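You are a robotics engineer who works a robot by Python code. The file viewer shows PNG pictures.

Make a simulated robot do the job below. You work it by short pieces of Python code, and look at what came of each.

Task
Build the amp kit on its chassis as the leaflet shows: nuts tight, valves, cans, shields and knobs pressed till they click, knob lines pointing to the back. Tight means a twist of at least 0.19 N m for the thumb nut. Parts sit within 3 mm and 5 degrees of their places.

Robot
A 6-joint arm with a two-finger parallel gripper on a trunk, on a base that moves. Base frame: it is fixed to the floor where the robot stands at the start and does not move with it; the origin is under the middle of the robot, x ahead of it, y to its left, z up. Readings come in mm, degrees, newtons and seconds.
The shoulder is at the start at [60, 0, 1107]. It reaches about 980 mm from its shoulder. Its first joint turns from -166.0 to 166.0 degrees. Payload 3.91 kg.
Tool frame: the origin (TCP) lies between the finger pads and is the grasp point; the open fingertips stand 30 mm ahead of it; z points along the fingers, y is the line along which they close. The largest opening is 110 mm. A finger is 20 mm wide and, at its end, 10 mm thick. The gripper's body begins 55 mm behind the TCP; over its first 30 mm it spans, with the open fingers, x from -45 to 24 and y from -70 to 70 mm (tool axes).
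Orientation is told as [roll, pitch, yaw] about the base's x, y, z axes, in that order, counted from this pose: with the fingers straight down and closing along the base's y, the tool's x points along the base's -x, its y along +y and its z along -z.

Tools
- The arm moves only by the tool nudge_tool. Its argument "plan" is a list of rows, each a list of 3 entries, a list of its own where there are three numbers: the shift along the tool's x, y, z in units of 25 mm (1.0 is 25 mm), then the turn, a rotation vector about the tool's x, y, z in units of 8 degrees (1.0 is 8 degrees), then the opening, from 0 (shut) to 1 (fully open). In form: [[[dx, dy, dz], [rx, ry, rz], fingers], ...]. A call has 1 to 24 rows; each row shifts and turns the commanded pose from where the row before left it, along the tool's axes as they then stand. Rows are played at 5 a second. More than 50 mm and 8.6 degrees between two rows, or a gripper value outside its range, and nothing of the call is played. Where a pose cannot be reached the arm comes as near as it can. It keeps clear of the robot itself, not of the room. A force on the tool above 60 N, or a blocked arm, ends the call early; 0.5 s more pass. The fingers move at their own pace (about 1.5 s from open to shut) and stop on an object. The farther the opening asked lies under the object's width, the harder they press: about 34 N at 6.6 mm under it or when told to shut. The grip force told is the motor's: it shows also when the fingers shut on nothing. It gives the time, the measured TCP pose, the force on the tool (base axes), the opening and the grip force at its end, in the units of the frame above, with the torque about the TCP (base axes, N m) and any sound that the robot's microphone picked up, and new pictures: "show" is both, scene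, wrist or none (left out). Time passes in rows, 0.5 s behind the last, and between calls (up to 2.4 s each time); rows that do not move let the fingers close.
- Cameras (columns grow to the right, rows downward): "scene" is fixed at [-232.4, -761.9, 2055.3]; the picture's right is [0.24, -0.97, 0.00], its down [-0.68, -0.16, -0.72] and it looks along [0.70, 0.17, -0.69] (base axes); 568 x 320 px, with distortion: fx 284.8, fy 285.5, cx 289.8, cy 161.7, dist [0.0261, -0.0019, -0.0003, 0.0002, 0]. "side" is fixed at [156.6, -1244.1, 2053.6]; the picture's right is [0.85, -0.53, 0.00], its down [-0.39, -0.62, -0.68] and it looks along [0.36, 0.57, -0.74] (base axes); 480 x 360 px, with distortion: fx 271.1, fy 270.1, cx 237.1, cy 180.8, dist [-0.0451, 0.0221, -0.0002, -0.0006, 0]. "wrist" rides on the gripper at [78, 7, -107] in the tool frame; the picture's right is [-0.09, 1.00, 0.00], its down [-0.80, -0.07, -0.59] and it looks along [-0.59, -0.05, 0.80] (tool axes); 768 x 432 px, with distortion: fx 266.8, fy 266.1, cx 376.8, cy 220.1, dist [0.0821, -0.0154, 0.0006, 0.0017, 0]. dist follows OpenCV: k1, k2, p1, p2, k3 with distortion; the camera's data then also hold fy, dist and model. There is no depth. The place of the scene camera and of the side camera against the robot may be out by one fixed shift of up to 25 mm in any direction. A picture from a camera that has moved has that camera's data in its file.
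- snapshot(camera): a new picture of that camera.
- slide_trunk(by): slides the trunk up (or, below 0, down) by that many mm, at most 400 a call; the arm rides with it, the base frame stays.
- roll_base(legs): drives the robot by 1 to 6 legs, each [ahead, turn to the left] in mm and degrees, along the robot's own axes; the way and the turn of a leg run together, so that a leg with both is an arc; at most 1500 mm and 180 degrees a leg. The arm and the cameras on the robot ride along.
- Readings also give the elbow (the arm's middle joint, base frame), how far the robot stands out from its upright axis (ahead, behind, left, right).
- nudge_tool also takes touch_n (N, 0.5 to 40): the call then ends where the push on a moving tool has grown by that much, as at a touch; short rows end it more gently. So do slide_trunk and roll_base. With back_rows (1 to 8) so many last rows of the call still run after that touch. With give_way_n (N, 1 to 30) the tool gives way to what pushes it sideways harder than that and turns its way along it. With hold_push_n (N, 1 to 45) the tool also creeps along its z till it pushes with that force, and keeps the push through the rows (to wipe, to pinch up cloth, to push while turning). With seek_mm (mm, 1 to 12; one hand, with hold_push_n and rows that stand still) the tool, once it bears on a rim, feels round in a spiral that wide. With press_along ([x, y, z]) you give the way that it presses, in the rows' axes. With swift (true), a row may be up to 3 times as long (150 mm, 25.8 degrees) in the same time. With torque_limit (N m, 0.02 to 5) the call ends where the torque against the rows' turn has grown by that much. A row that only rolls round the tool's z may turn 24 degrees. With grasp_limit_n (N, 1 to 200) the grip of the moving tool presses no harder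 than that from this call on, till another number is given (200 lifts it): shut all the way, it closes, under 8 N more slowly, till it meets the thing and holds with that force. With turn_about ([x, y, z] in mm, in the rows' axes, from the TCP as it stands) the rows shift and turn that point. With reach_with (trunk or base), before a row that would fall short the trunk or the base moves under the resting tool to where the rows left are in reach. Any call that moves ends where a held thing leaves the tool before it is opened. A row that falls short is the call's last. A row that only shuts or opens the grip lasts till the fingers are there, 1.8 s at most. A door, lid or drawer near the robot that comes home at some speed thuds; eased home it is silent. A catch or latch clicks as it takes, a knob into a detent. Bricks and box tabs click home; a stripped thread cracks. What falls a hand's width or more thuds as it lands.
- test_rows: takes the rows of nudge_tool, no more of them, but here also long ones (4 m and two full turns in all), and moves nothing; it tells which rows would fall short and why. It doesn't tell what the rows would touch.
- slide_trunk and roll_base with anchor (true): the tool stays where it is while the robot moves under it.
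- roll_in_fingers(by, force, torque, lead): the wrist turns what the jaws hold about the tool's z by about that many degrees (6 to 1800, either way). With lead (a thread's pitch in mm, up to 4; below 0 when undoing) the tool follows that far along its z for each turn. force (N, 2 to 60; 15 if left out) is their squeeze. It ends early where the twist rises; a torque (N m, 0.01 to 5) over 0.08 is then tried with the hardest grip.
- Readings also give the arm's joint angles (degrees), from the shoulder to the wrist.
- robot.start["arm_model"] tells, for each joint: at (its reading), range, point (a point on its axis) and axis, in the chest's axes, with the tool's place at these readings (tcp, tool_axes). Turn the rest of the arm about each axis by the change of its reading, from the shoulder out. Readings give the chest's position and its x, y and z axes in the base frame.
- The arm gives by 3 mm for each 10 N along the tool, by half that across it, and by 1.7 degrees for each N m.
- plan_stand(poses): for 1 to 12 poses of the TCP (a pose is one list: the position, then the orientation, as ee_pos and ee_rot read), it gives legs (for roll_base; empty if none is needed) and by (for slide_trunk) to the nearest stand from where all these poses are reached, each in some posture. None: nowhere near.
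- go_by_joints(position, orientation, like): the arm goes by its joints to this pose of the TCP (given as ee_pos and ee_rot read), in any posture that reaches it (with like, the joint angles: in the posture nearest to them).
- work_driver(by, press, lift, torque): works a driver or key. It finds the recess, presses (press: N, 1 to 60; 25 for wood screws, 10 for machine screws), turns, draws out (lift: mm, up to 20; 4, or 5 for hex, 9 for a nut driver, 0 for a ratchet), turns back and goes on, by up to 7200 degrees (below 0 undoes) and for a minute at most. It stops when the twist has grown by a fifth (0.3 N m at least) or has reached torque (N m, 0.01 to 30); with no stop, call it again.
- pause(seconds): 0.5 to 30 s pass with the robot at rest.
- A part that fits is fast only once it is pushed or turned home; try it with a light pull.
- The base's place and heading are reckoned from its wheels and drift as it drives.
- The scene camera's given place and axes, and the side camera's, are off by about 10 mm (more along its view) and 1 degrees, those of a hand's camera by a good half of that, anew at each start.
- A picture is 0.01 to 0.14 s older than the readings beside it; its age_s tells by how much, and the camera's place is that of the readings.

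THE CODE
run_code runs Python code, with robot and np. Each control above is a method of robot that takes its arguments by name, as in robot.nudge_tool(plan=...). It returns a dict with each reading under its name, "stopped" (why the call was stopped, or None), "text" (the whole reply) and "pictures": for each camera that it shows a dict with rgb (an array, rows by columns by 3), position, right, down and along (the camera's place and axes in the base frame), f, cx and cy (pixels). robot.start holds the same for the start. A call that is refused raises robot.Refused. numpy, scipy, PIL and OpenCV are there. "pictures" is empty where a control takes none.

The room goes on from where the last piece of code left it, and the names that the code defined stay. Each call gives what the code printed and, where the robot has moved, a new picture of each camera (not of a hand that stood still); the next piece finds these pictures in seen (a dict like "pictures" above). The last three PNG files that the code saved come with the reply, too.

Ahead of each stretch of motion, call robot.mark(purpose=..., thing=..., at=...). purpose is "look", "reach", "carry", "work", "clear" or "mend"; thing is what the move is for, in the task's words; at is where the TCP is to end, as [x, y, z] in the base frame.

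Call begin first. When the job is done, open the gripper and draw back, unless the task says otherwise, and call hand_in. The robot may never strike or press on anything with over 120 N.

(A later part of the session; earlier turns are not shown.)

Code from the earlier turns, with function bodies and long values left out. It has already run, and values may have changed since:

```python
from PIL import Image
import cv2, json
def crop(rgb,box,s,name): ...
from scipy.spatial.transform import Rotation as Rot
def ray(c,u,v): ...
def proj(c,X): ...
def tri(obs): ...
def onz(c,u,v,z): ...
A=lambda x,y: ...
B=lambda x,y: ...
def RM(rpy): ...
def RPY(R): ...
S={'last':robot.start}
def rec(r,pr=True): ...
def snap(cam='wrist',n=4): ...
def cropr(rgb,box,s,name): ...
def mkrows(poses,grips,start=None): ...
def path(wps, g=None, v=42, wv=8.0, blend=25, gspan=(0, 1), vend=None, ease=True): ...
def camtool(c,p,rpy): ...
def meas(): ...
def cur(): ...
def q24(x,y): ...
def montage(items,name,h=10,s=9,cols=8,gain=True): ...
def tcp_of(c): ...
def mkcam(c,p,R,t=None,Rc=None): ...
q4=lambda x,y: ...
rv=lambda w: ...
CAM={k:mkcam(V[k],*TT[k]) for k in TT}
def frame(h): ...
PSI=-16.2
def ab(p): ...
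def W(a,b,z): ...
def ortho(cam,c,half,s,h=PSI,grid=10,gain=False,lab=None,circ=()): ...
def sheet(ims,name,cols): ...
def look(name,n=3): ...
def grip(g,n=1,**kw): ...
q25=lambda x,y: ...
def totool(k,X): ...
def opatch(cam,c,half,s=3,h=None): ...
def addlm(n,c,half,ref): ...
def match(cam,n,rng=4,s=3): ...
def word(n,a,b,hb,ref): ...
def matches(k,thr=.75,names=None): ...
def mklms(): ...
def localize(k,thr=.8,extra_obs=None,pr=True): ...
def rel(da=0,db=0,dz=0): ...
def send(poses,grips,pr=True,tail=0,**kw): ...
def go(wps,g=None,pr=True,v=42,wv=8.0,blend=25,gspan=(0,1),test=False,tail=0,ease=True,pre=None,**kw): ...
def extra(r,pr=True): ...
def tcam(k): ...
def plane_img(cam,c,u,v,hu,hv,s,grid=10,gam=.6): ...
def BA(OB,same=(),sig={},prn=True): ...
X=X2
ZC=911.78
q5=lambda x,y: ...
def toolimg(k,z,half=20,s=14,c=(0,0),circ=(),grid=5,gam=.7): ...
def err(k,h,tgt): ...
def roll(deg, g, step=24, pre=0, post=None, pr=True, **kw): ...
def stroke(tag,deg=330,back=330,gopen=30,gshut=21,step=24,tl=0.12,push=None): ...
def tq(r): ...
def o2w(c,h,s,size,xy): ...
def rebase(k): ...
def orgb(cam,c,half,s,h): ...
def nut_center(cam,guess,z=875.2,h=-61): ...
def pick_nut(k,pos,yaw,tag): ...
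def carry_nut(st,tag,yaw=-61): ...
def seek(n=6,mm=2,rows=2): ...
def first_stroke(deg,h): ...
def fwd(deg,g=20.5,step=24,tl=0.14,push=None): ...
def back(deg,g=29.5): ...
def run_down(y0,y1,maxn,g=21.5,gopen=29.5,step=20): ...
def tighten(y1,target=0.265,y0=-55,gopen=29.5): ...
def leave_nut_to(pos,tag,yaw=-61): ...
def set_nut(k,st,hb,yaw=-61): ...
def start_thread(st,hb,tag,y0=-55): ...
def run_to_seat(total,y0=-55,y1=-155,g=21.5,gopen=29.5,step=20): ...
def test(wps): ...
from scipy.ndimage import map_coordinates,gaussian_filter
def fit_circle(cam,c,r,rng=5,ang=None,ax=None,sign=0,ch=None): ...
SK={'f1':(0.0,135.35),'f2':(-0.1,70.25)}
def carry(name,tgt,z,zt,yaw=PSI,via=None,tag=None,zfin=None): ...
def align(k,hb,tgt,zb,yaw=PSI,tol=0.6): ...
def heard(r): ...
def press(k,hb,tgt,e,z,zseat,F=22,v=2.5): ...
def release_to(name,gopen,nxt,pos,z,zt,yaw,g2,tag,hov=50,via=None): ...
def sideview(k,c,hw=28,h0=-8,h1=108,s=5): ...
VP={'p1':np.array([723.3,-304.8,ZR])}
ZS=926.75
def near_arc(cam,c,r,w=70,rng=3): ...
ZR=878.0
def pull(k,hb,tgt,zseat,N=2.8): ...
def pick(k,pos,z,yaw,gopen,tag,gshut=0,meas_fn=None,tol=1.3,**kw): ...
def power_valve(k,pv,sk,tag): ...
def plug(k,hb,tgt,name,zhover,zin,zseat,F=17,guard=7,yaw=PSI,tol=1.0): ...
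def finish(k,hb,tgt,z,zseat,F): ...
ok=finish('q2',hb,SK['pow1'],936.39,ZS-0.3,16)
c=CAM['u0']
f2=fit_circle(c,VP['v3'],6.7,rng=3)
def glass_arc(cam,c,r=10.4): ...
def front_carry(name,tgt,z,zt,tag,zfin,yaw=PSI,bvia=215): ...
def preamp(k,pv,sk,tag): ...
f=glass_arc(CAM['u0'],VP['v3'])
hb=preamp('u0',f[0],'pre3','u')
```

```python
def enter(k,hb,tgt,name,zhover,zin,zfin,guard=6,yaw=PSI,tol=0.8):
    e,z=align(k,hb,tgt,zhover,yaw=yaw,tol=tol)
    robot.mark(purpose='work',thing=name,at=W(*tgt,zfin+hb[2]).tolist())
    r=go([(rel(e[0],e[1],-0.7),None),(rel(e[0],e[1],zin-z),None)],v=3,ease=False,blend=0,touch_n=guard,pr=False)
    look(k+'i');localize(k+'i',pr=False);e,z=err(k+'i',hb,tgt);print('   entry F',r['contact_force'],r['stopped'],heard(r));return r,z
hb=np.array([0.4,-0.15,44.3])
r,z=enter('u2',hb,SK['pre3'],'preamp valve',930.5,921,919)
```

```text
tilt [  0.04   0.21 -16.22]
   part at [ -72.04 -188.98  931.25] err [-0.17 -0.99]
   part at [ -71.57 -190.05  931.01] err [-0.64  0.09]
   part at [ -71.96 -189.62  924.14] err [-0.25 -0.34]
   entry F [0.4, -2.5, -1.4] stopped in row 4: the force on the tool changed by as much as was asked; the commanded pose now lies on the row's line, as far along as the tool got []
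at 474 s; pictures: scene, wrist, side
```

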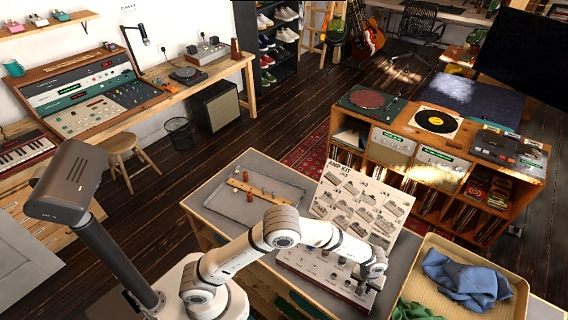

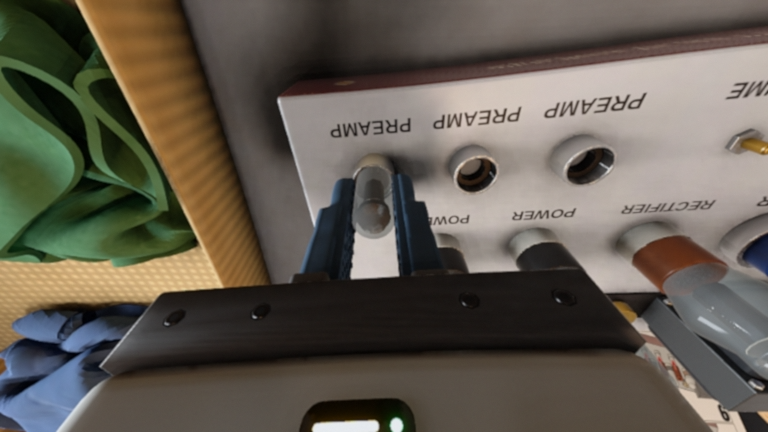

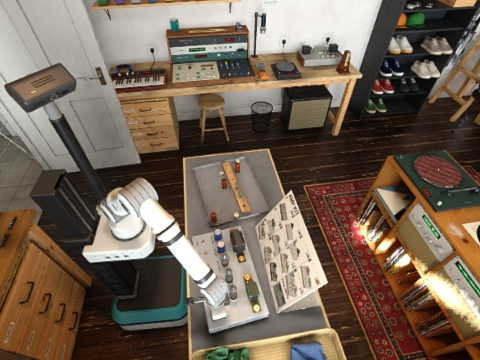

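```python
ok=finish('u2',hb,SK['pre3'],z,918.5,14);print(ok)
sheet([toolimg(k,44.3,18,9,circ=[10.5]) for k in ('u2i','u2b')]+[toolimg(k,7.8,18,9,circ=[10.5]) for k in ('u2i','u2b')],'a.png',4)
```

```text
press: F [0.6, -3.4, 9.6] T [-0.13, -0.01, -0.03] ['heard: snap'] None
   part at [ -72.04 -189.62  919.96] err [-0.18 -0.34]
   part at [ -72.05 -189.61  920.04] err [-0.16 -0.35]
pull: up 6.9 ['mean force: [0.75, -4.0, -1.81]'] rose 0.1
True
at 477 s; pictures: scene, wrist, side, a.png
```

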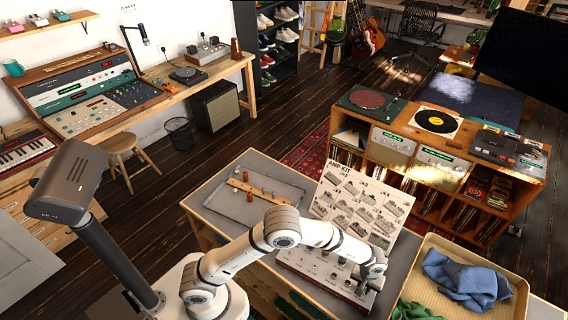

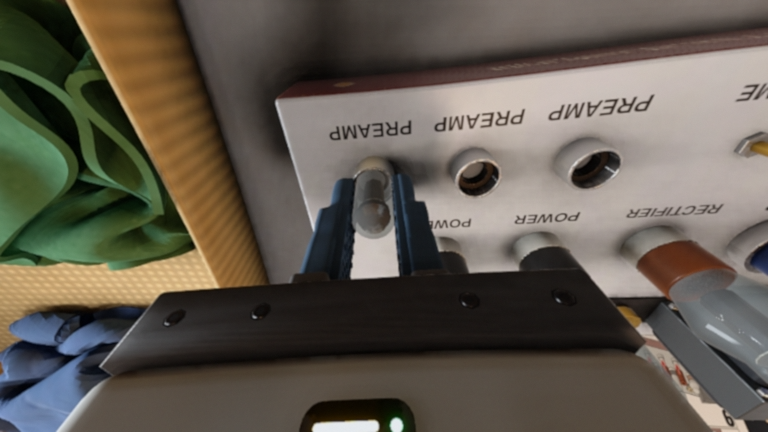

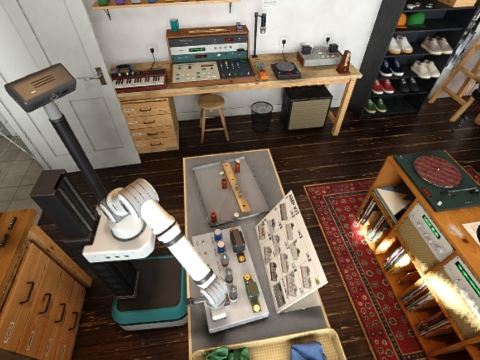

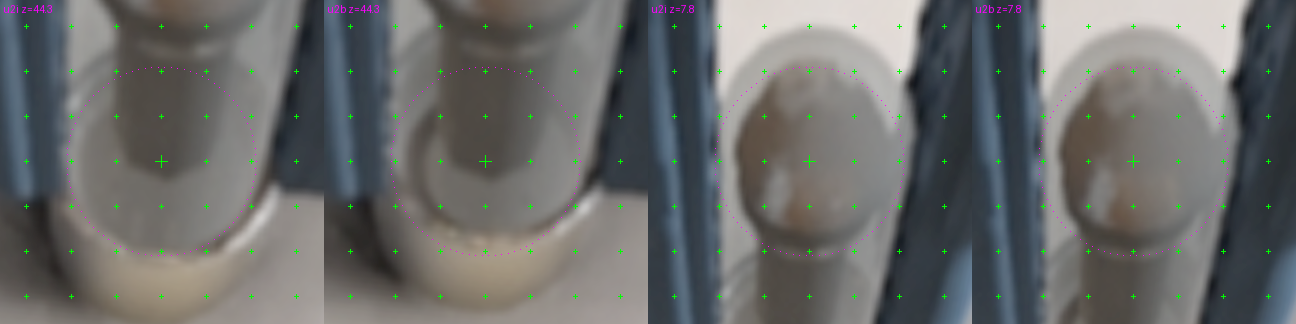

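```python
def do_preamp(prev,vn,sk,tag):
    release_to(prev,33,'preamp valve',VP[vn],922,1012,-13.5,36,tag+'0',hov=45,via=[(W(-75,215,1012),None)])
    f=glass_arc(CAM[tag+'0'],VP[vn]+[1,1,0]);print(f)
    assert abs(f[1]-10.5)<.6
    h=preamp(tag+'0',f[0],sk,tag);assert np.linalg.norm(h[:2])<2.2
    hb=np.array([h[0]-0.1,-0.1,h[2]])
    r,z=enter(tag+'2',hb,SK[sk],'preamp valve',930.5,921,919.8)
    if z>925.7: print('on the rim?');return hb,z,False
    return hb,z,finish(tag+'2',hb,SK[sk],z,918.5,14)
hb,z,ok=do_preamp('preamp valve','v2','pre2','w');print(ok)
```

```text
t 478.4 pos [ 299.4 -916.3  965.3] rot [ -0.6  -0.1 -16.2] F [0.4, 0.2, -0.4] T [-0.01, 0.03, -0.02] grip 33.1 0.0 stopped None
   >> ['mean force: [0.32, -0.48, 0.3]', "joints allow a turn about the tool's z of: [220.0, -110.0]"]
t 482.7 pos [ 688.4 -438.5  973. ] rot [  0.8   0.2 -13.4] F [-0.1, -0.4, -0.5] T [0.01, 0.03, 0.0] grip 36.1 0.1 stopped None
   M-C [-2.1  4.8  6. ] [0.82 0.01 0.1 ] M ab [169.31 378.01 973.  ]
   >> ["joints allow a turn about the tool's z of: [160.0, -170.0]"]
(array([ 690.6, -443.4,  878. ]), np.float64(10.520424654727032), np.float64(4.739339084710384))
   off before closing [-1.23  1.27  0.  ] z 922.742862448363
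t 485.8 pos [ 690.9 -442.6  923.6] rot [  0.1   0.2 -13.4] F [-0.5, 0.1, 0.0] T [-0.01, 0.03, 0.04] grip 20.1 19.4 stopped None
   >> ['mean force: [-0.09, -0.16, 0.77]', "joints allow a turn about the tool's z of: [160.0, -170.0]"]
in hand [-0.55 -0.24 45.65]
t 490.1 pos [ 317.  -858.1  989.7] rot [ -0.1   0.  -16. ] F [0.3, 0.6, -0.7] T [-0.01, 0.0, -0.02] grip 20.1 19.7 stopped None
   M-C [2.19 0.73 0.74] [-0.1   0.03  0.2 ] M ab [ -70.28 -128.54  989.7 ]
   >> ["joints allow a turn about the tool's z of: [220.0, -120.0]"]
   tilt [  0.05  -0.09 -16.1 ]
   part at [ -73.28 -129.79  931.09] err [ 1.11 -0.06]
   part at [ -71.56 -130.54  930.82] err [-0.62  0.69]
   part at [ -72.21 -129.47  923.63] err [ 0.04 -0.38]
   entry F [-0.5, -0.4, -1.1] stopped in row 4: the force on the tool changed by as much as was asked; the commanded pose now lies on the row's line, as far along as the tool got []
press: F [2.1, 4.0, 12.4] T [0.19, -0.01, 0.02] ['heard: snap'] None
   part at [ -72.13 -129.59  919.52] err [-0.05 -0.26]
   part at [ -72.15 -129.58  919.55] err [-0.03 -0.27]
pull: up 7.1 ['mean force: [2.77, 0.65, -2.06]'] rose 0.0
True
at 496 s; pictures: scene, wrist, side, a.png
```

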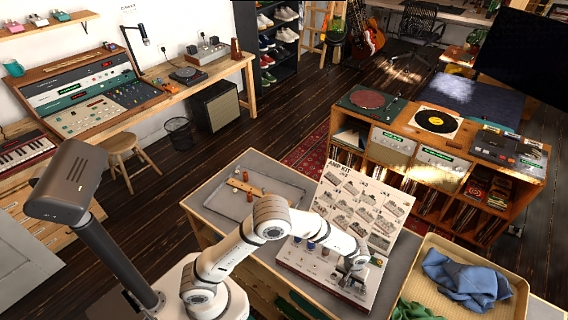

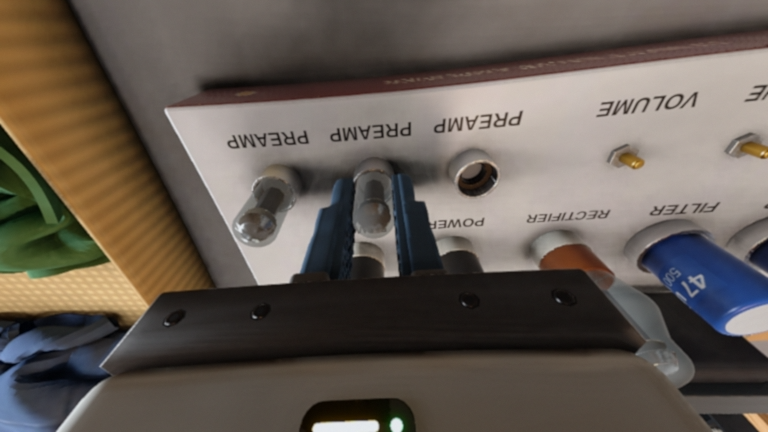

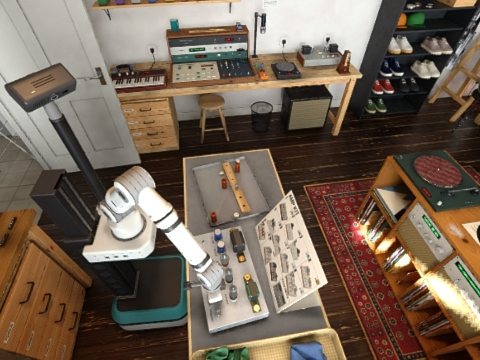

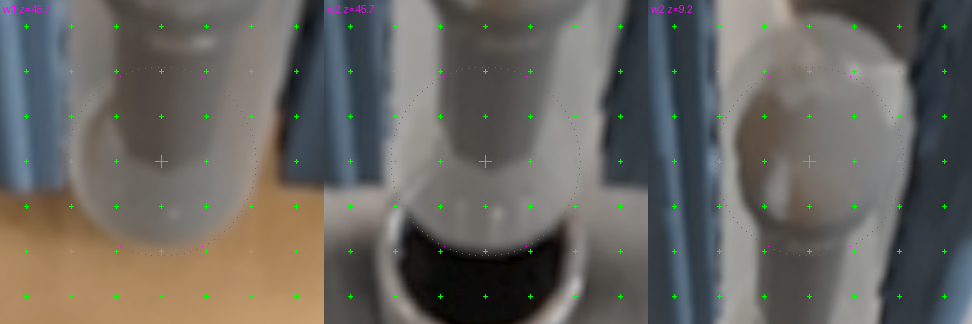

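```python
def release_to(name,gopen,nxt,pos,z,zt,yaw,g2,tag,hov=50,via=None):
    robot.mark(purpose='clear',thing=name,at=rel(0,0,60).tolist())
    r=grip(gopen/110);look(tag+'r');localize(tag+'r',pr=False);Rc_=S['C'][1];rebase(tag+'r')
    S['C']=(S['C'][0],Rot.from_matrix([Rc_,S['C'][1]]).mean().as_matrix())
    pc=np.r_[pos[:2],z];robot.mark(purpose='reach',thing=nxt,at=pc.tolist());p=S['C'][0]
    r=go([(np.r_[p[:2],zt],[0,0,S['yaw']])]+(via or [])+[(np.r_[pc[:2],zt],[0,0,yaw]),(pc+[0,0,hov],None)],g=g2/110,gspan=(.2,1),blend=22)
    return look(tag)
hb,z,ok=do_preamp('preamp valve','v1','pre1','x');print(ok)
SH={'sh1':X['sh1'],'sh2':X['sh2'],'sh3':tri([(CAM['nC0'],768-917/1.8-.5,290-251/1.8-.5),(CAM['nB0'],768-801/1.8-.5,290-441/1.8-.5)])[0]};print(SH)
for n,k in (('sh1','d2'),('sh2','p0'),('sh3','nC0')): print(n,fit_circle(CAM[k],SH[n],4.5,rng=3),fit_circle(CAM[k],SH[n],15,rng=3))
```

```text
t 496.6 pos [ 314.8 -858.3  966.4] rot [ -0.1   0.3 -16.1] F [0.2, -0.4, 0.7] T [0.02, 0.0, -0.04] grip 33.0 0.0 stopped None
   >> ['mean force: [1.17, -0.08, -0.36]', "joints allow a turn about the tool's z of: [220.0, -120.0]"]
t 501.0 pos [ 704.  -384.1  965.8] rot [  0.1  -0.1 -13.8] F [0.0, 0.6, -0.7] T [-0.02, 0.03, 0.0] grip 35.7 0.1 stopped None
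   M-C [-0.5  0.9 -1.2] [ 0.07 -0.12 -0.3 ] M ab [169.12 434.61 965.8 ]
   >> ["joints allow a turn about the tool's z of: [160.0, -180.0]"]
(array([ 704.28, -384.18,  878.  ]), np.float64(10.534948699941143), np.float64(4.9129764473396085))
   off before closing [0.14 0.6  0.  ] z 923.1405542536481
t 503.2 pos [ 705.3 -385.   923.7] rot [ -0.2   0.3 -13.2] F [0.1, -0.4, 1.7] T [0.02, -0.03, 0.01] grip 20.5 14.3 stopped None
   >> ['mean force: [-0.2, -0.15, 0.28]', "joints allow a turn about the tool's z of: [160.0, -180.0]"]
in hand [ 0.37 -0.07 45.49]
t 507.5 pos [ 334.1 -804.7  992.9] rot [ -0.2   0.2 -16.3] F [0.0, 0.0, -0.6] T [-0.03, 0.0, 0.01] grip 20.0 19.2 stopped None
   M-C [ 2.49 -3.58  4.11] [-0.14  0.25 -0.1 ] M ab [-68.75 -72.49 992.9 ]
   >> ["joints allow a turn about the tool's z of: [220.0, -120.0]"]
   tilt [ -0.15   0.11 -16.27]
   part at [-73.16 -68.37 930.31] err [ 1.02 -1.38]
   part at [-71.42 -69.43 929.98] err [-0.72 -0.32]
   part at [-72.09 -69.59 924.3 ] err [-0.05 -0.16]
   entry F [-0.4, 0.4, -0.1] stopped in row 4: the force on the tool changed by as much as was asked; the commanded pose now lies on the row's line, as far along as the tool got []
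press: F [0.1, 1.2, 12.4] T [0.09, 0.07, -0.01] ['heard: snap'] None
   part at [-72.09 -69.6  919.66] err [-0.05 -0.15]
   part at [-72.08 -69.6  919.68] err [-0.05 -0.15]
pull: up 6.0 ['mean force: [-0.1, -0.18, -1.7]'] rose 0.0
True
{'sh1': array([ 501.84, -492.83,  923.62]), 'sh2': array([ 658.86, -322.3 ,  923.58]), 'sh3': array([ 789.37, -250.86,  923.71])}
sh1 (array([ 501.42, -492.84,  923.62]), np.float64(4.590847603840878), np.float64(9.575705247709799)) (array([ 501.34, -492.9 ,  923.62]), np.float64(14.61651651688977), np.float64(7.398637410039099))
sh2 (array([ 658.24, -323.42,  923.58]), np.float64(4.858804367705973), np.float64(14.31729719783887)) (array([ 658.16, -323.36,  923.58]), np.float64(14.403105077675004), np.float64(10.212514951625318))
sh3 (array([ 789.18, -251.3 ,  923.71]), np.float64(4.867391724721898), np.float64(12.719114944750618)) (array([ 789.42, -251.07,  923.71]), np.float64(14.466259527083125), np.float64(10.388945415463349))
at 513 s; pictures: scene, wrist, side, a.png
```

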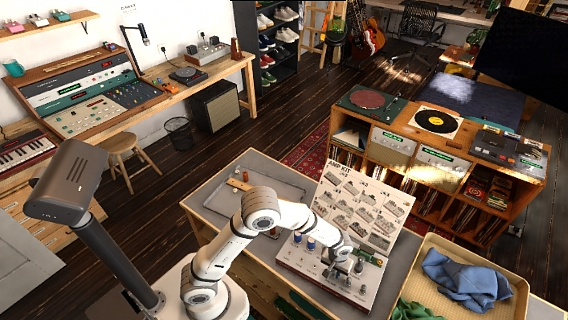

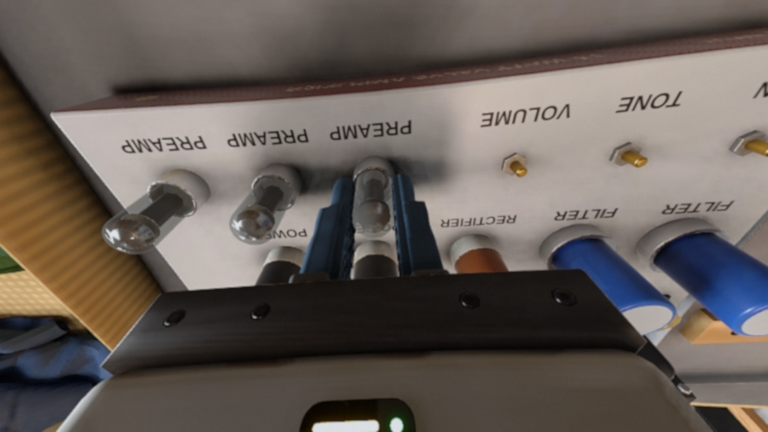

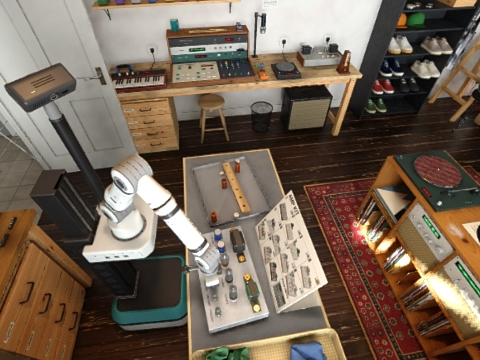

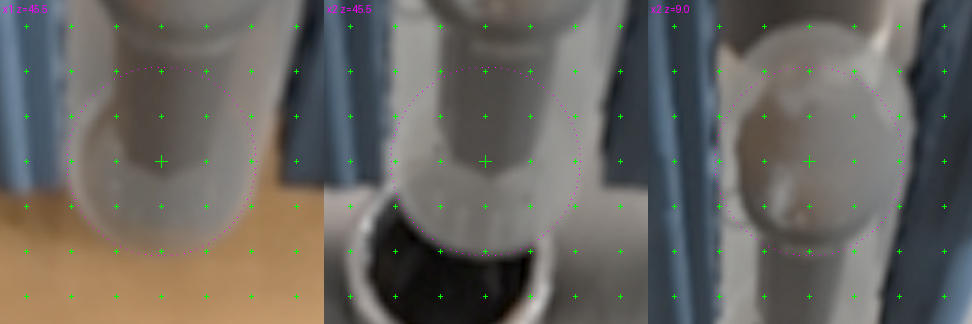

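```python
SH['sh1'][:2]=[501.4,-492.9];SH['sh2'][:2]=[658.2,-323.3];SH['sh3'][:2]=[789.3,-251.2]
def top_fit(cam,c):
    f=fit_circle(cam,c,4.8,rng=4,ch=[-1,-.5,0]);g=fit_circle(cam,f[0],14.5,rng=1);return (f[0]+g[0])/2,f[1],g[1],np.linalg.norm(f[0]-g[0])
def get_shield(prev,gprev,sn,sk,tag,via=True,ztr=1018):
    pos=np.r_[SH[sn][:2],923.6]
    release_to(prev,gprev,'shield',pos,918.6,ztr,PSI,44,tag+'0',hov=48,via=[(W(-75,215,ztr),None)] if via else None)
    f=top_fit(CAM[tag+'0'],pos);print(f);assert f[3]<1
    c=pick(tag+'0',f[0],918.6,PSI,42,tag+'1',meas_fn=lambda c:top_fit(c,f[0])[0],tol=2,grasp_limit_n=30)
    zt=c['tcp'][0][2]-923.6
    front_carry('shield',SK[sk],967+zt+60.8+9,1045,tag+'2',ZC+zt+60.8)
    ht=top_fit(tcam(tag+'2'),[0,0,zt]);hbt=fit_circle(tcam(tag+'2'),[ht[0][0],0,zt+60.8],14.6,rng=2,ang=np.arange(-60,61,5.));print('top',ht,'bottom',hbt)
    sheet([toolimg(tag+'2',zt,20,8,circ=[4.8,14.6]),toolimg(tag+'2',zt+60.8,20,8,circ=[14.6])],'a.png',2)
    return ht[0],hbt[0]
ht,hbt=get_shield('preamp valve',33,'sh1','pre3','sa')
```

```text
t 513.5 pos [ 331.5 -800.8  966.4] rot [ -0.2   0.2 -15.9] F [0.3, 0.2, -0.1] T [-0.01, 0.01, 0.0] grip 32.9 0.0 stopped None
   >> ['mean force: [-0.09, -0.14, -0.95]', "joints allow a turn about the tool's z of: [220.0, -120.0]"]
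t 516.6 pos [ 500.  -493.6  966.6] rot [  0.    0.  -16.3] F [0.1, -0.1, 0.1] T [0.01, -0.02, 0.01] grip 44.0 0.1 stopped None
   M-C [-1.4 -0.7 -0. ] [ 0.   0.  -0.1] M ab [  3.77 272.54 966.6 ]
   >> ["joints allow a turn about the tool's z of: [170.0, -170.0]"]
(array([ 500.91, -493.54,  923.6 ]), np.float64(4.700708338206263), np.float64(14.519562116303602), np.float64(0.26877309025319396))
   off before closing [ 0.39 -1.37  0.  ] z 918.0815760407944
t 518.8 pos [ 502.1 -491.7  918.5] rot [ -0.4  -0.1 -16.3] F [0.2, -0.5, 0.8] T [-0.01, -0.01, 0.04] grip 27.9 29.8 stopped None
   >> ['mean force: [0.13, -0.09, 0.51]', "joints allow a turn about the tool's z of: [170.0, -170.0]"]
t 522.7 pos [ 297.5 -913.1 1031.2] rot [ -0.2  -0.2 -16.2] F [-0.2, -0.6, 0.9] T [-0.01, 0.03, -0.02] grip 27.9 28.9 stopped None
   M-C [-0.51  3.44  0.08] [-0.25 -0.14 -0.  ] M ab [ -73.66 -186.8  1031.2 ]
   >> ["joints allow a turn about the tool's z of: [220.0, -110.0]"]
top (array([-0.96, -0.05, -5.68]), np.float64(4.844786346800287), np.float64(14.579912556709745), np.float64(0.07777855507627457)) bottom (array([-1.02, -0.3 , 55.12]), np.float64(14.966808916232072), np.float64(8.498009781201409))
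at 523 s; pictures: scene, wrist, side, a.png
```

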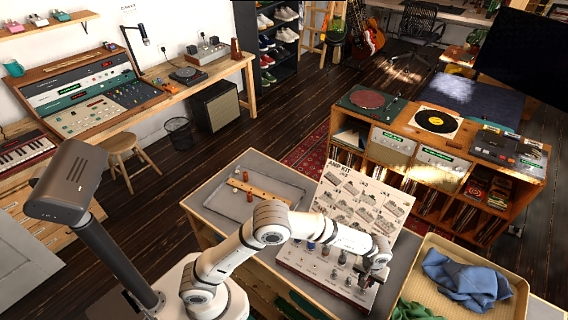

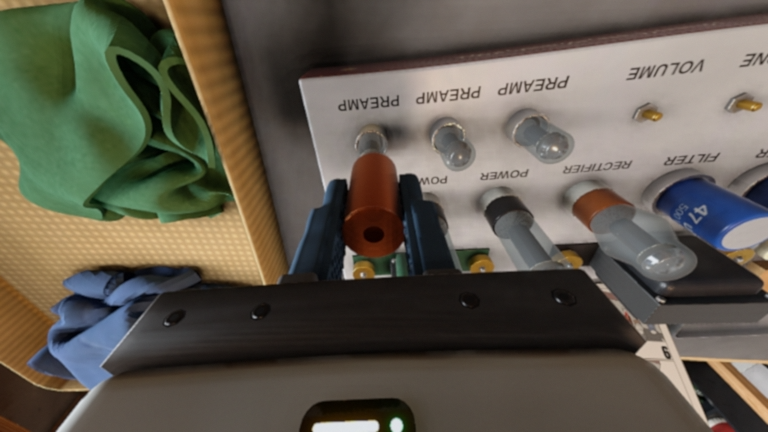

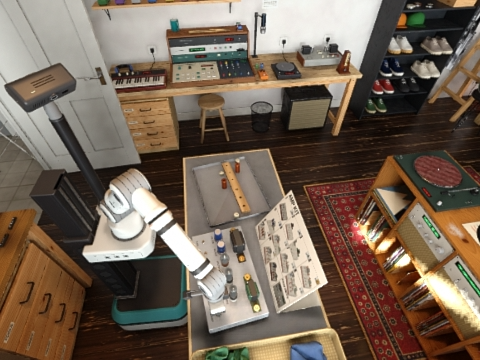

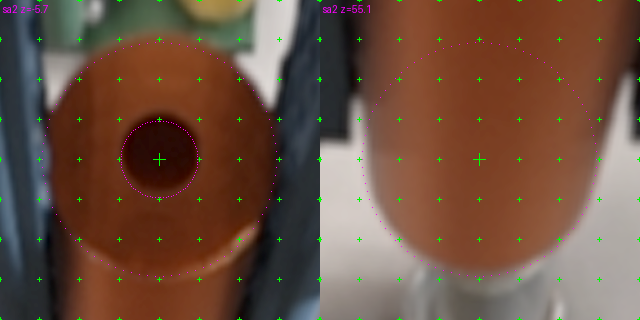

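```python
def sleeve(k,hb,tgt):
    rebase(k);R=RM([0,0,PSI]);tg=W(*tgt,969)-R@hb
    r=go([(tg,[0,0,PSI]),(tg+[0,0,931.5-969],None)],v=5,ease=False,blend=2,touch_n=4,pr=False);print('   over valve',r['contact_force'],r['stopped'])
    look(k+'a');p,R=localize(k+'a',pr=False);print('   tilt',RPY(R));e,z=err(k+'a',hb,tgt)
    if r['stopped']: return r,z
    if np.linalg.norm(e)>0.9:
        r=go([(rel(e[0]*.8,e[1]*.8,-0.5),None)],pr=False);look(k+'a');localize(k+'a',pr=False);e,z=err(k+'a',hb,tgt)
    robot.mark(purpose='work',thing='shield',at=W(*tgt,ZC+hb[2]).tolist())
    r=go([(rel(e[0]*.8,e[1]*.8,-0.7),None),(rel(e[0]*.8,e[1]*.8,916-z),None)],v=3,ease=False,blend=0,touch_n=6,pr=False)
    look(k+'i');localize(k+'i',pr=False);e,z=err(k+'i',hb,tgt);print('   entry F',r['contact_force'],r['stopped'],heard(r));return r,z
hb=np.array([-0.8,-0.15,55.1])
r,z=sleeve('sa2',hb,SK['pre3'])
```

```text
over valve [-0.5, 0.4, -0.4] None
   tilt [ -0.12  -0.21 -16.25]
   part at [ -71.73 -190.8   932.14] err [-0.48  0.84]
   part at [ -71.7  -190.85  932.49] err [-0.51  0.89]
   part at [ -72.21 -189.6   927.05] err [ 0.   -0.36]
   entry F [-0.6, -0.1, 0.3] stopped in row 4: the force on the tool changed by as much as was asked; the commanded pose now lies on the row's line, as far along as the tool got []
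at 527 s; pictures: scene, wrist, side
```

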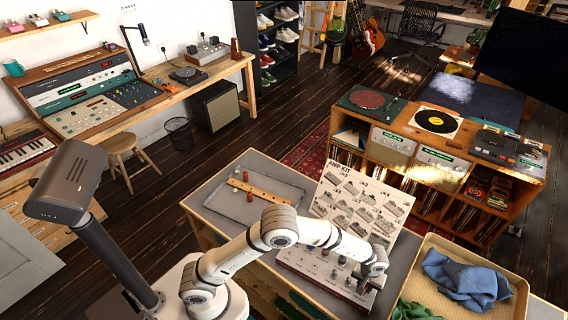

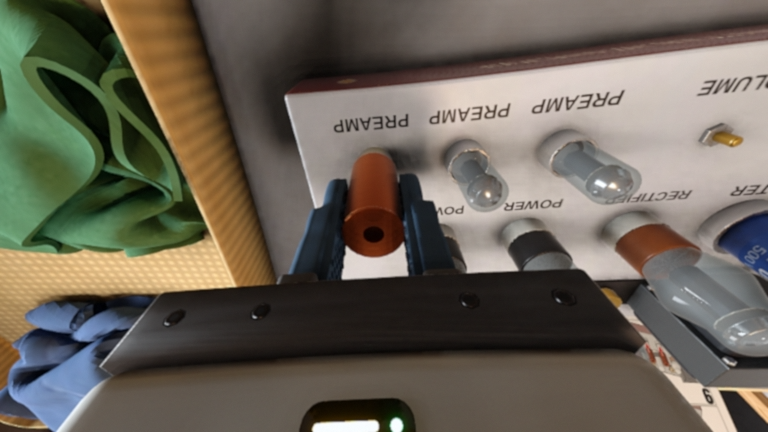

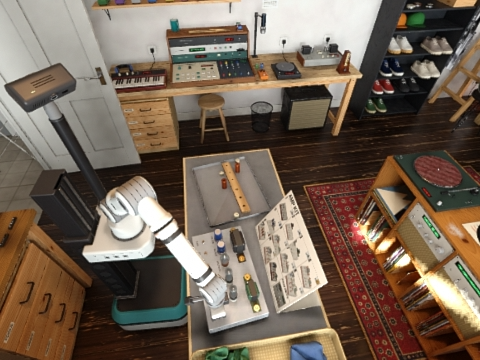

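```python
r=seek(14,2)
look('sa3');localize('sa3',pr=False);e,z=err('sa3',hb,SK['pre3'])
print(top_fit(tcam('sa3'),[0,0,-5.68]))
```

```text
t 530.2 pos [ 299.3 -916.   966.6] rot [  0.3   0.2 -16.3] F [-1.7, 2.7, 3.1] T [0.07, 0.03, -0.05] grip 27.9 29.2 stopped stopped in row 2: it sank and bears again, or is held from two sides; the commanded pose is now the measured one
   >> ['mean force: [-0.36, 1.03, 6.62]', "joints allow a turn about the tool's z of: [220.0, -110.0]", 'the tool went since the first touch: [1.0, -0.3, -15.9]', 'heard: snap']
   part at [ -71.38 -189.58  911.11] err [-0.84 -0.38]
(array([-1.45, -0.13, -5.68]), np.float64(4.2789785797031445), np.float64(14.596014693759901), np.float64(1.0893096096507782))
at 530 s; pictures: scene, wrist, side
```

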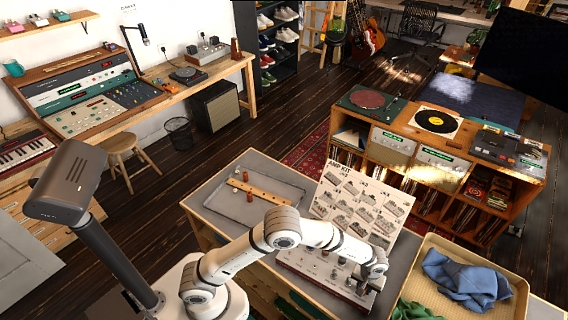

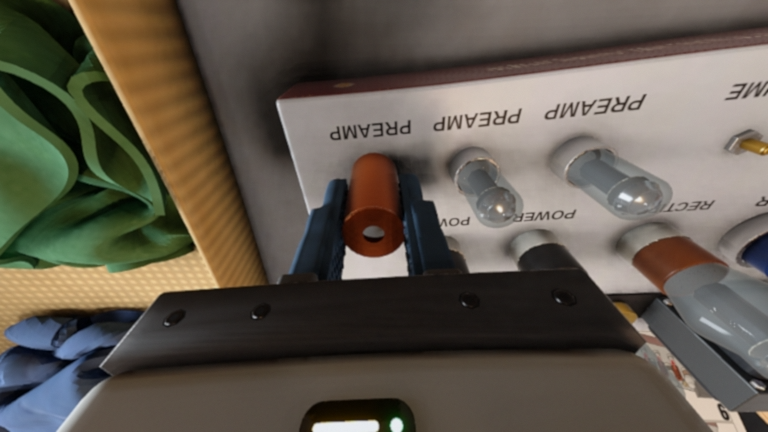

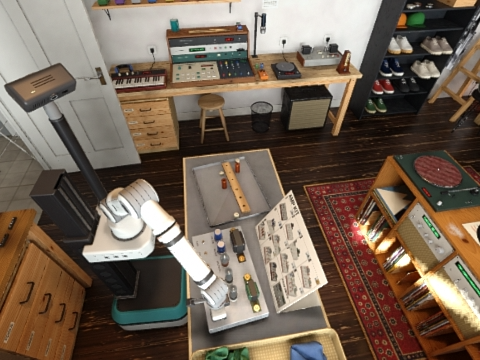

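```python
r,dz=pull('sa3',hb,SK['pre3'],z,N=1.8)
assert dz<0.8 and not heard(r)
def shield_on(k,ht,hbt,sk):
    hb=np.array([(ht[0]+hbt[0])/2+0.15,(ht[1]+hbt[1])/2,hbt[2]])
    r,z=sleeve(k,hb,SK[sk])
    if z>929.5: print('stopped high');return hb,z,False
    if z>924:
        r=seek(14,2);look(k+'s');localize(k+'s',pr=False);e,z=err(k+'s',hb,SK[sk])
        if not heard(r): return hb,z,False
        r,dz=pull(k,hb,SK[sk],z,N=1.8);return hb,z,dz<0.8 and not heard(r)
    if heard(r):
        r,dz=pull(k,hb,SK[sk],z,N=1.8);return hb,z,dz<0.8 and not heard(r)
    return hb,z,finish(k,hb,SK[sk],z,911.3,13)
ht,hbt=get_shield('shield',39,'sh2','pre2','sb',ztr=1022)
assert np.linalg.norm(ht[:2])<3 and np.linalg.norm(ht[:2]-hbt[:2])<1.2
hb,z,ok=shield_on('sb2',ht,hbt,'pre2');print(ok)
```

```text
part at [ -71.38 -189.58  911.11] err [-0.83 -0.38]
pull: up 1.9 ['mean force: [-0.87, 3.0, -1.32]'] rose 0.0
t 531.7 pos [ 299.  -917.8  966.8] rot [  0.3   0.1 -16.3] F [0.2, 0.2, -0.6] T [0.03, -0.01, 0.04] grip 38.8 0.0 stopped None
   >> ['mean force: [-0.53, 1.31, -0.45]', "joints allow a turn about the tool's z of: [220.0, -110.0]"]
t 536.5 pos [ 656.8 -323.8  965.6] rot [  0.    0.1 -16.2] F [-0.4, 0.6, -0.1] T [0.02, 0.01, 0.01] grip 44.1 0.1 stopped None
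   M-C [-1.4 -0.5 -1. ] [0.03 0.1  0.  ] M ab [106.97 479.34 965.6 ]
   >> ["joints allow a turn about the tool's z of: [150.0, -190.0]"]
(array([ 657.37, -321.96,  923.6 ]), np.float64(4.7417582565150855), np.float64(14.391092389197892), np.float64(0.12560743157472962))
   off before closing [-1.05 -1.23  0.  ] z 917.9589965868815
t 538.8 pos [ 658.6 -321.5  917.1] rot [ -0.4  -0.1 -15.8] F [-0.4, 0.4, 0.6] T [0.0, -0.01, 0.0] grip 29.5 28.1 stopped None
   >> ['mean force: [0.21, -0.2, 0.11]', "joints allow a turn about the tool's z of: [150.0, -190.0]"]
t 543.6 pos [ 317.3 -858.2 1035. ] rot [ -0.4   0.  -15.8] F [0.2, 0.0, 0.9] T [-0.01, -0.01, -0.06] grip 29.5 28.4 stopped None
   M-C [2.49 0.63 3.61] [-0.38  0.11  0.4 ] M ab [ -69.96 -128.55 1035.  ]
   >> ["joints allow a turn about the tool's z of: [220.0, -120.0]"]
top (array([ 0.68,  0.06, -5.41]), np.float64(4.767919809577597), np.float64(14.384516669105427), np.float64(0.1763223960940105)) bottom (array([ 0.32, -0.07, 55.39]), np.float64(14.58750737695276), np.float64(7.753528375689166))
   over valve [0.3, 0.5, 0.6] None
   tilt [  0.43  -0.2  -16.33]
   part at [ -71.06 -127.92  929.93] err [-1.11 -1.93]
   part at [ -72.22 -129.83  929.79] err [ 0.05 -0.02]
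   part at [ -72.56 -129.41  916.29] err [ 0.39 -0.44]
   entry F [-0.4, -0.4, -0.8] None []
press: F [1.7, 5.3, 17.0] T [0.12, 0.07, 0.0] ['heard: snap'] None
   part at [ -72.59 -129.43  913.14] err [ 0.42 -0.42]
   part at [ -72.57 -129.44  913.15] err [ 0.4  -0.41]
pull: up 9.0 ['mean force: [1.96, 3.52, -2.87]'] rose 0.0
True
at 551 s; pictures: scene, wrist, side, a.png
```

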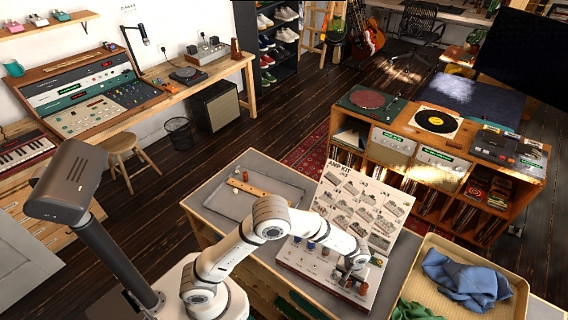

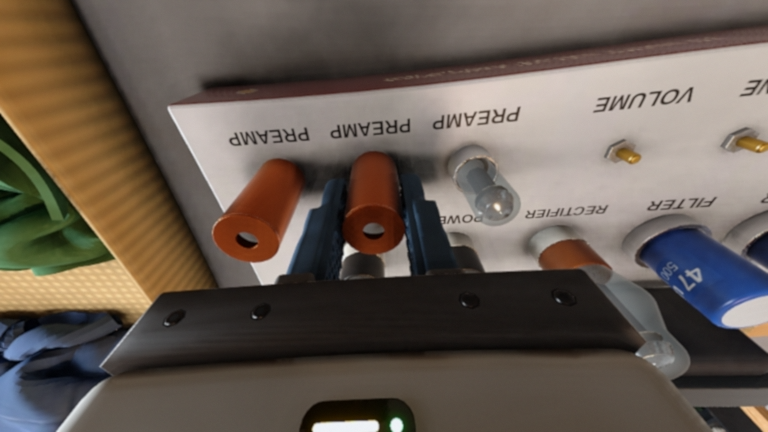

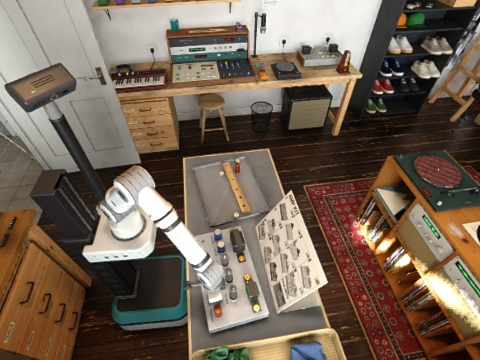

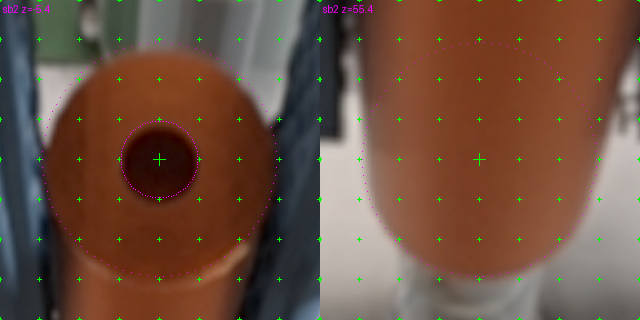

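```python
ht,hbt=get_shield('shield',39,'sh3','pre1','sc',ztr=1022)
assert np.linalg.norm(ht[:2])<3 and np.linalg.norm(ht[:2]-hbt[:2])<1.2
hb,z,ok=shield_on('sc2',ht,hbt,'pre1');print(ok)
```

```text
t 552.1 pos [ 316.  -859.   968.5] rot [  0.1  -0.2 -16.3] F [0.2, -0.5, -0.7] T [0.0, -0.01, 0.03] grip 38.5 0.1 stopped None
   >> ['mean force: [0.01, 0.46, 0.23]', "joints allow a turn about the tool's z of: [220.0, -120.0]"]
t 557.4 pos [ 790.6 -253.   969.5] rot [ -0.2   0.  -16.4] F [0.4, -0.4, 0.3] T [-0.01, -0.01, 0.03] grip 43.6 0.0 stopped None
   M-C [ 1.3 -1.8  2.9] [-0.19  0.06 -0.2 ] M ab [215.7  584.66 969.5 ]
   >> ["joints allow a turn about the tool's z of: [140.0, -190.0]"]
(array([ 788.41, -251.95,  923.6 ]), np.float64(4.780222106898217), np.float64(14.44847166147198), np.float64(0.4015484918358713))
   off before closing [ 0.18 -0.08  0.  ] z 918.9872955498292
t 559.7 pos [ 788.5 -251.2  918.8] rot [  0.2   0.2 -16.4] F [-0.6, 0.3, 0.2] T [-0.03, 0.0, 0.02] grip 29.2 29.8 stopped None
   >> ['mean force: [-0.06, 0.04, 0.22]', "joints allow a turn about the tool's z of: [140.0, -190.0]"]
t 564.8 pos [ 331.3 -801.5 1028.5] rot [  0.3   0.2 -16.3] F [-0.7, 0.1, 0.3] T [-0.02, -0.02, 0.03] grip 29.1 30.1 stopped None
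   M-C [-0.31 -0.38 -3.47] [ 0.34  0.11 -0.1 ] M ab [ -72.34  -70.2  1028.5 ]
   >> ["joints allow a turn about the tool's z of: [220.0, -120.0]"]
top (array([-0.12, -0.03, -4.83]), np.float64(4.756797496424067), np.float64(14.518420781276781), np.float64(0.19461687669285538)) bottom (array([-0.7 ,  0.04, 55.97]), np.float64(14.726323497609343), np.float64(6.878931988352194))
   over valve [0.6, -0.4, -0.3] None
   tilt [ -0.12  -0.18 -16.35]
   part at [-70.21 -68.5  932.17] err [-1.92 -1.25]
   part at [-72.37 -68.69 930.67] err [ 0.23 -1.06]
   part at [-71.38 -70.32 928.42] err [-0.76  0.57]
   entry F [-1.0, 0.1, 1.4] stopped in row 3: the force on the tool changed by as much as was asked; the commanded pose now lies on the row's line, as far along as the tool got []
t 573.2 pos [ 331.7 -800.4  969.4] rot [  0.    0.1 -16.2] F [-1.2, 2.7, 0.7] T [0.04, 0.06, 0.02] grip 29.1 29.0 stopped stopped in row 2: it sank and bears again, or is held from two sides; the commanded pose is now the measured one
   >> ['mean force: [0.46, -0.03, 6.63]', "joints allow a turn about the tool's z of: [220.0, -120.0]", 'the tool went since the first touch: [0.0, 0.9, -15.9]', 'heard: snap']
   part at [-72.14 -69.52 912.44] err [ 0.01 -0.23]
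   part at [-72.14 -69.52 912.44] err [ 0.01 -0.23]
pull: up 1.0 ['mean force: [-0.64, 2.28, -1.32]'] rose -0.0
True
at 574 s; pictures: scene, wrist, side, a.png
```

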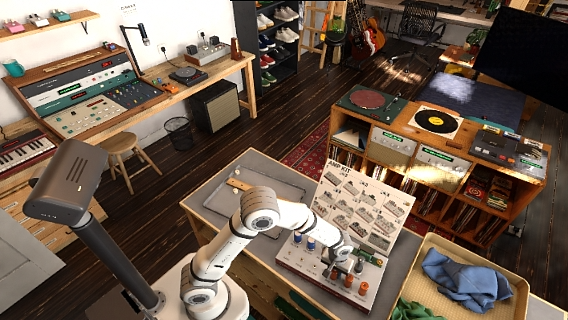

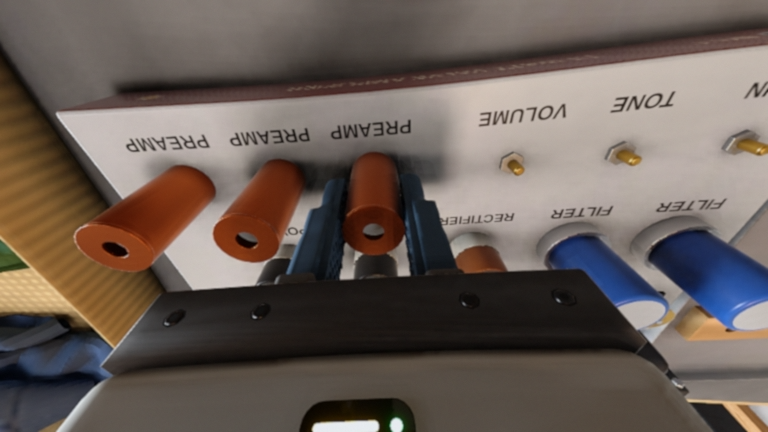

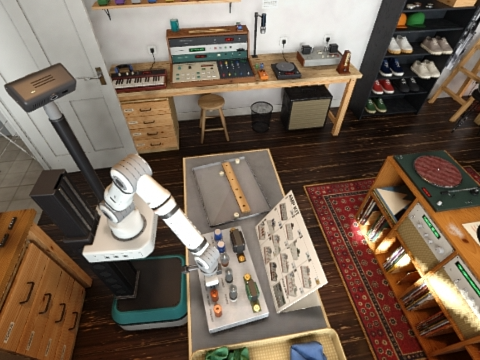

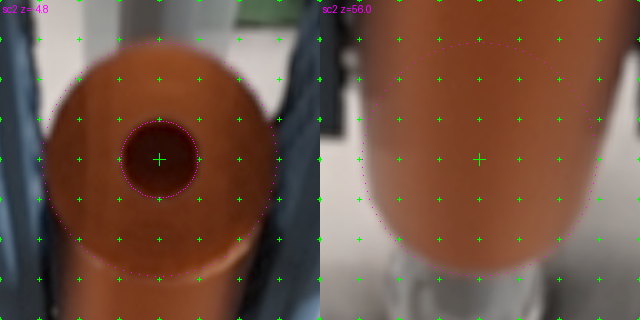

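```python
for k in ('d2','c2','r3','x2','sc2'): print(k,CAM[k]['position'].round(0),end=' ')
ims=[]
for b,ks in ((135.6,('d2','c2','x2')),(75.8,('c2','r3','x2')),(15.7,('r3','c2','x2'))):
    for k in ks:
        for z in (914.3,925): ims.append(ortho(CAM[k],W(-72.2,b,z),11,12,grid=5,circ=[3],lab='%s b%.0f z%.0f'%(k,b,z)))
sheet(ims,'a.png',6)
KN={'kn1':X['kn1'].copy(),'kn2':X['kn2'].copy(),'kn3':onz(CAM['nC0'],768-603/1.8-.5,290-352/1.8-.5,879.5)}
def knob_fit(cam,c,ax=None):
    f=fit_circle(cam,c,12,rng=4,ch=[1,1,1]);th=np.radians(np.arange(0,360,.5));U=np.stack([np.cos(th),np.sin(th),0*th],1);Vv=np.stack([-np.sin(th),np.cos(th),0*th],1)
    g=cv2.cvtColor(cam['rgb'],cv2.COLOR_RGB2GRAY).astype(float)
    def samp(Pw): uv=proj(cam,Pw.reshape(-1,3));return map_coordinates(g,[uv[:,1],uv[:,0]],order=3,mode='nearest').reshape(Pw.shape[:-1])
    rr=np.linspace(3,10,15);m=samp(f[0]+rr[:,None,None]*U).mean(0);i=m.argmin()
    ss=np.linspace(2.8,9.3,14);tt=np.linspace(-3,3,31);I=samp(f[0]+ss[:,None,None]*U[i]+tt[None,:,None]*Vv[i])
    w=(np.maximum(I[:,:3].mean(1),I[:,-3:].mean(1))[:,None]-I);w=(w-0.3*w.max(1,keepdims=True)).clip(0);cc=(w*tt).sum(1)/w.sum(1);pf=np.polyfit(ss,cc,1)
    return f[0],f[1],np.degrees(th[i]),np.degrees(th[i]+np.arctan(pf[0])),pf[1]
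ims=[]
for n,ks in (('kn1',('u0','n0','n8')),('kn2',('r2','q0')),('kn3',('nC0',))):
    for k in ks:
        f=knob_fit(CAM[k],KN[n]);print(n,k,f);ims.append(ortho(CAM[k],f[0],26,5,0,grid=5,circ=[f[1]],lab=n+k,gain=.7))
sheet(ims,'b.png',6)
```

```text
d2 [ 384. -598. 1093.] c2 [ 368. -656. 1089.] r3 [ 350. -723. 1108.] x2 [ 260. -775. 1094.] sc2 [ 257. -773. 1132.] kn1 u0 (array([ 613.22, -529.74,  879.54]), np.float64(12.65575539935007), np.float64(340.0), np.float64(338.7007568822637), np.float64(0.16077413995783163))
kn1 n0 (array([ 612.63, -530.  ,  879.54]), np.float64(12.440232231009821), np.float64(338.5), np.float64(338.3936564690149), np.float64(0.029632890293649166))
kn1 n8 (array([ 612.64, -529.76,  879.54]), np.float64(12.68737500249061), np.float64(341.50000000000006), np.float64(338.5925277449211), np.float64(0.8163751478919694))
kn2 r2 (array([ 691.36, -226.34,  879.58]), np.float64(12.58362341806942), np.float64(128.0), np.float64(130.64102455418512), np.float64(-0.26205072520562345))
kn2 q0 (array([ 692.86, -226.48,  879.58]), np.float64(12.851425504829525), np.float64(128.5), np.float64(131.05911428381955), np.float64(-0.359220706202822))
kn3 nC0 (array([ 829.71, -181.85,  879.5 ]), np.float64(13.128932808111472), np.float64(240.5), np.float64(237.51561274671414), np.float64(0.5669467577439204))
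at 574 s; pictures: a.png, b.png
```

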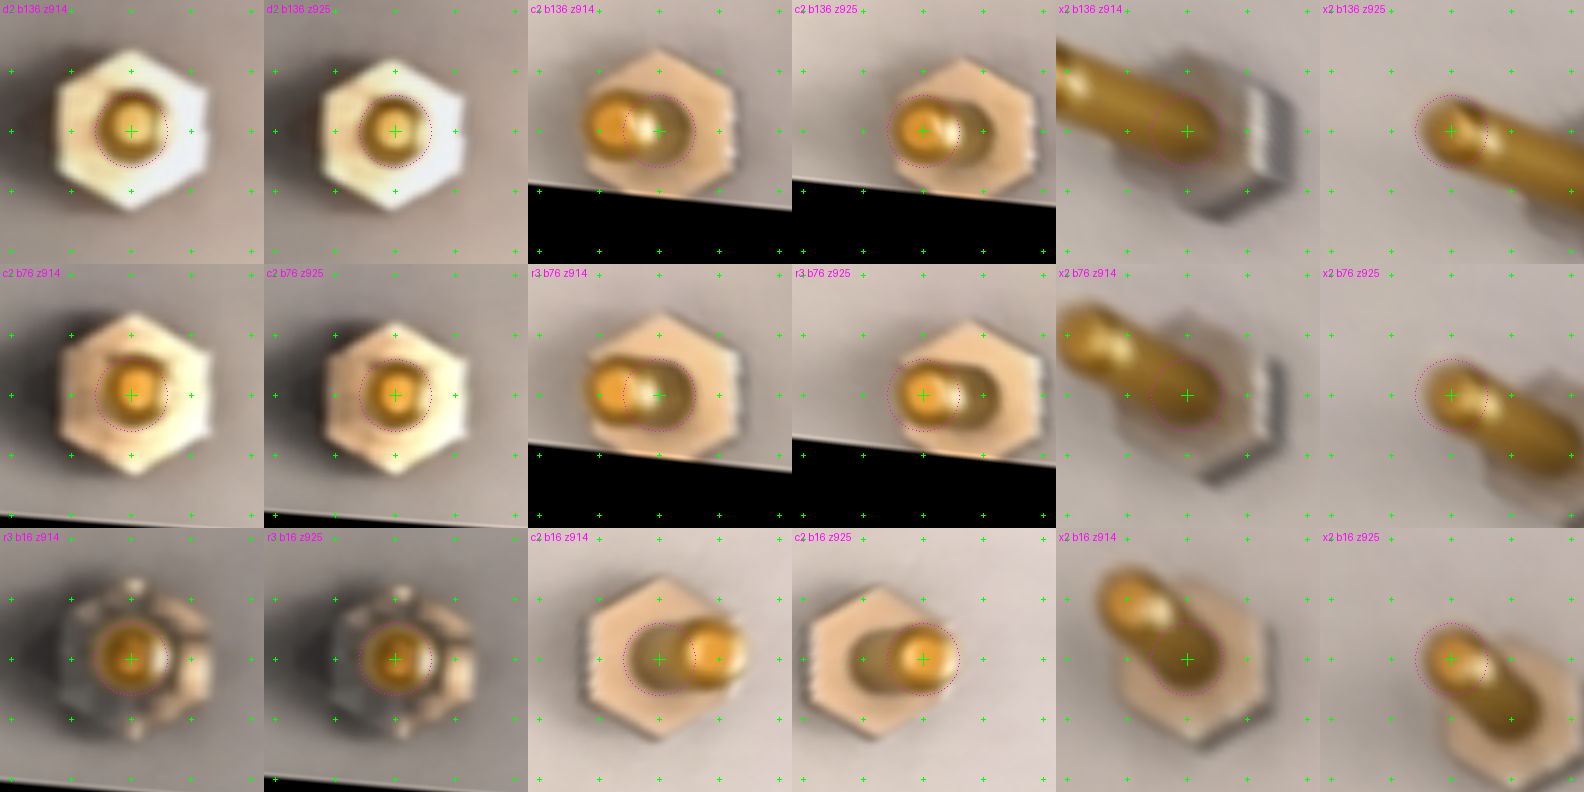

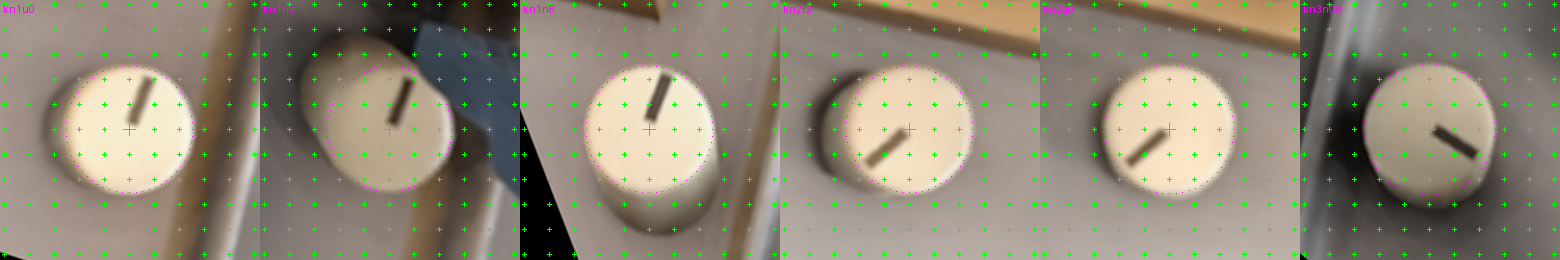

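```python
print(S['yaw'], KN, SK)
print(meas())
```

```text
-16.2 {'kn1': array([ 612.87, -530.17,  879.54]), 'kn2': array([ 691.95, -225.92,  879.58]), 'kn3': array([ 830.46, -182.06,  879.5 ])} {'f1': (0.0, 135.35), 'f2': (-0.1, 70.25), 'rect': (np.float64(-0.08720780766807498), np.float64(0.4555583764232054)), 'pow1': (np.float64(-0.05249662338043226), np.float64(-74.61553237605858)), 'pow2': (np.float64(-0.05015573410849533), np.float64(-144.6436666089249)), 'pre1': (np.float64(-72.1388860266525), np.float64(-69.75003653898673)), 'pre2': (np.float64(-72.17283360687233), np.float64(-129.85082246229504)), 'pre3': (np.float64(-72.21139757213163), np.float64(-189.96282270404217))}
(array([ 331.7, -800.4,  969.4]), array([[-0.96,  0.28, -0.  ],
       [ 0.28,  0.96,  0.  ],
       [ 0.  ,  0.  , -1.  ]]))
at 574 s; pictures: none, as the robot has not moved
```

```python
a=robot.snapshot(camera='scene')['pictures']['scene']['rgb'];b=robot.snapshot(camera='side')['pictures']['side']['rgb'];c=robot.snapshot(camera='wrist')['pictures']['wrist']['rgb']
Image.fromarray(a).resize((1136,640),Image.BICUBIC).save('a.png');Image.fromarray(b).resize((960,720),Image.BICUBIC).save('b.png');Image.fromarray(c).save('c.png')
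```

```text
at 574 s; pictures: a.png, b.png, c.png
```

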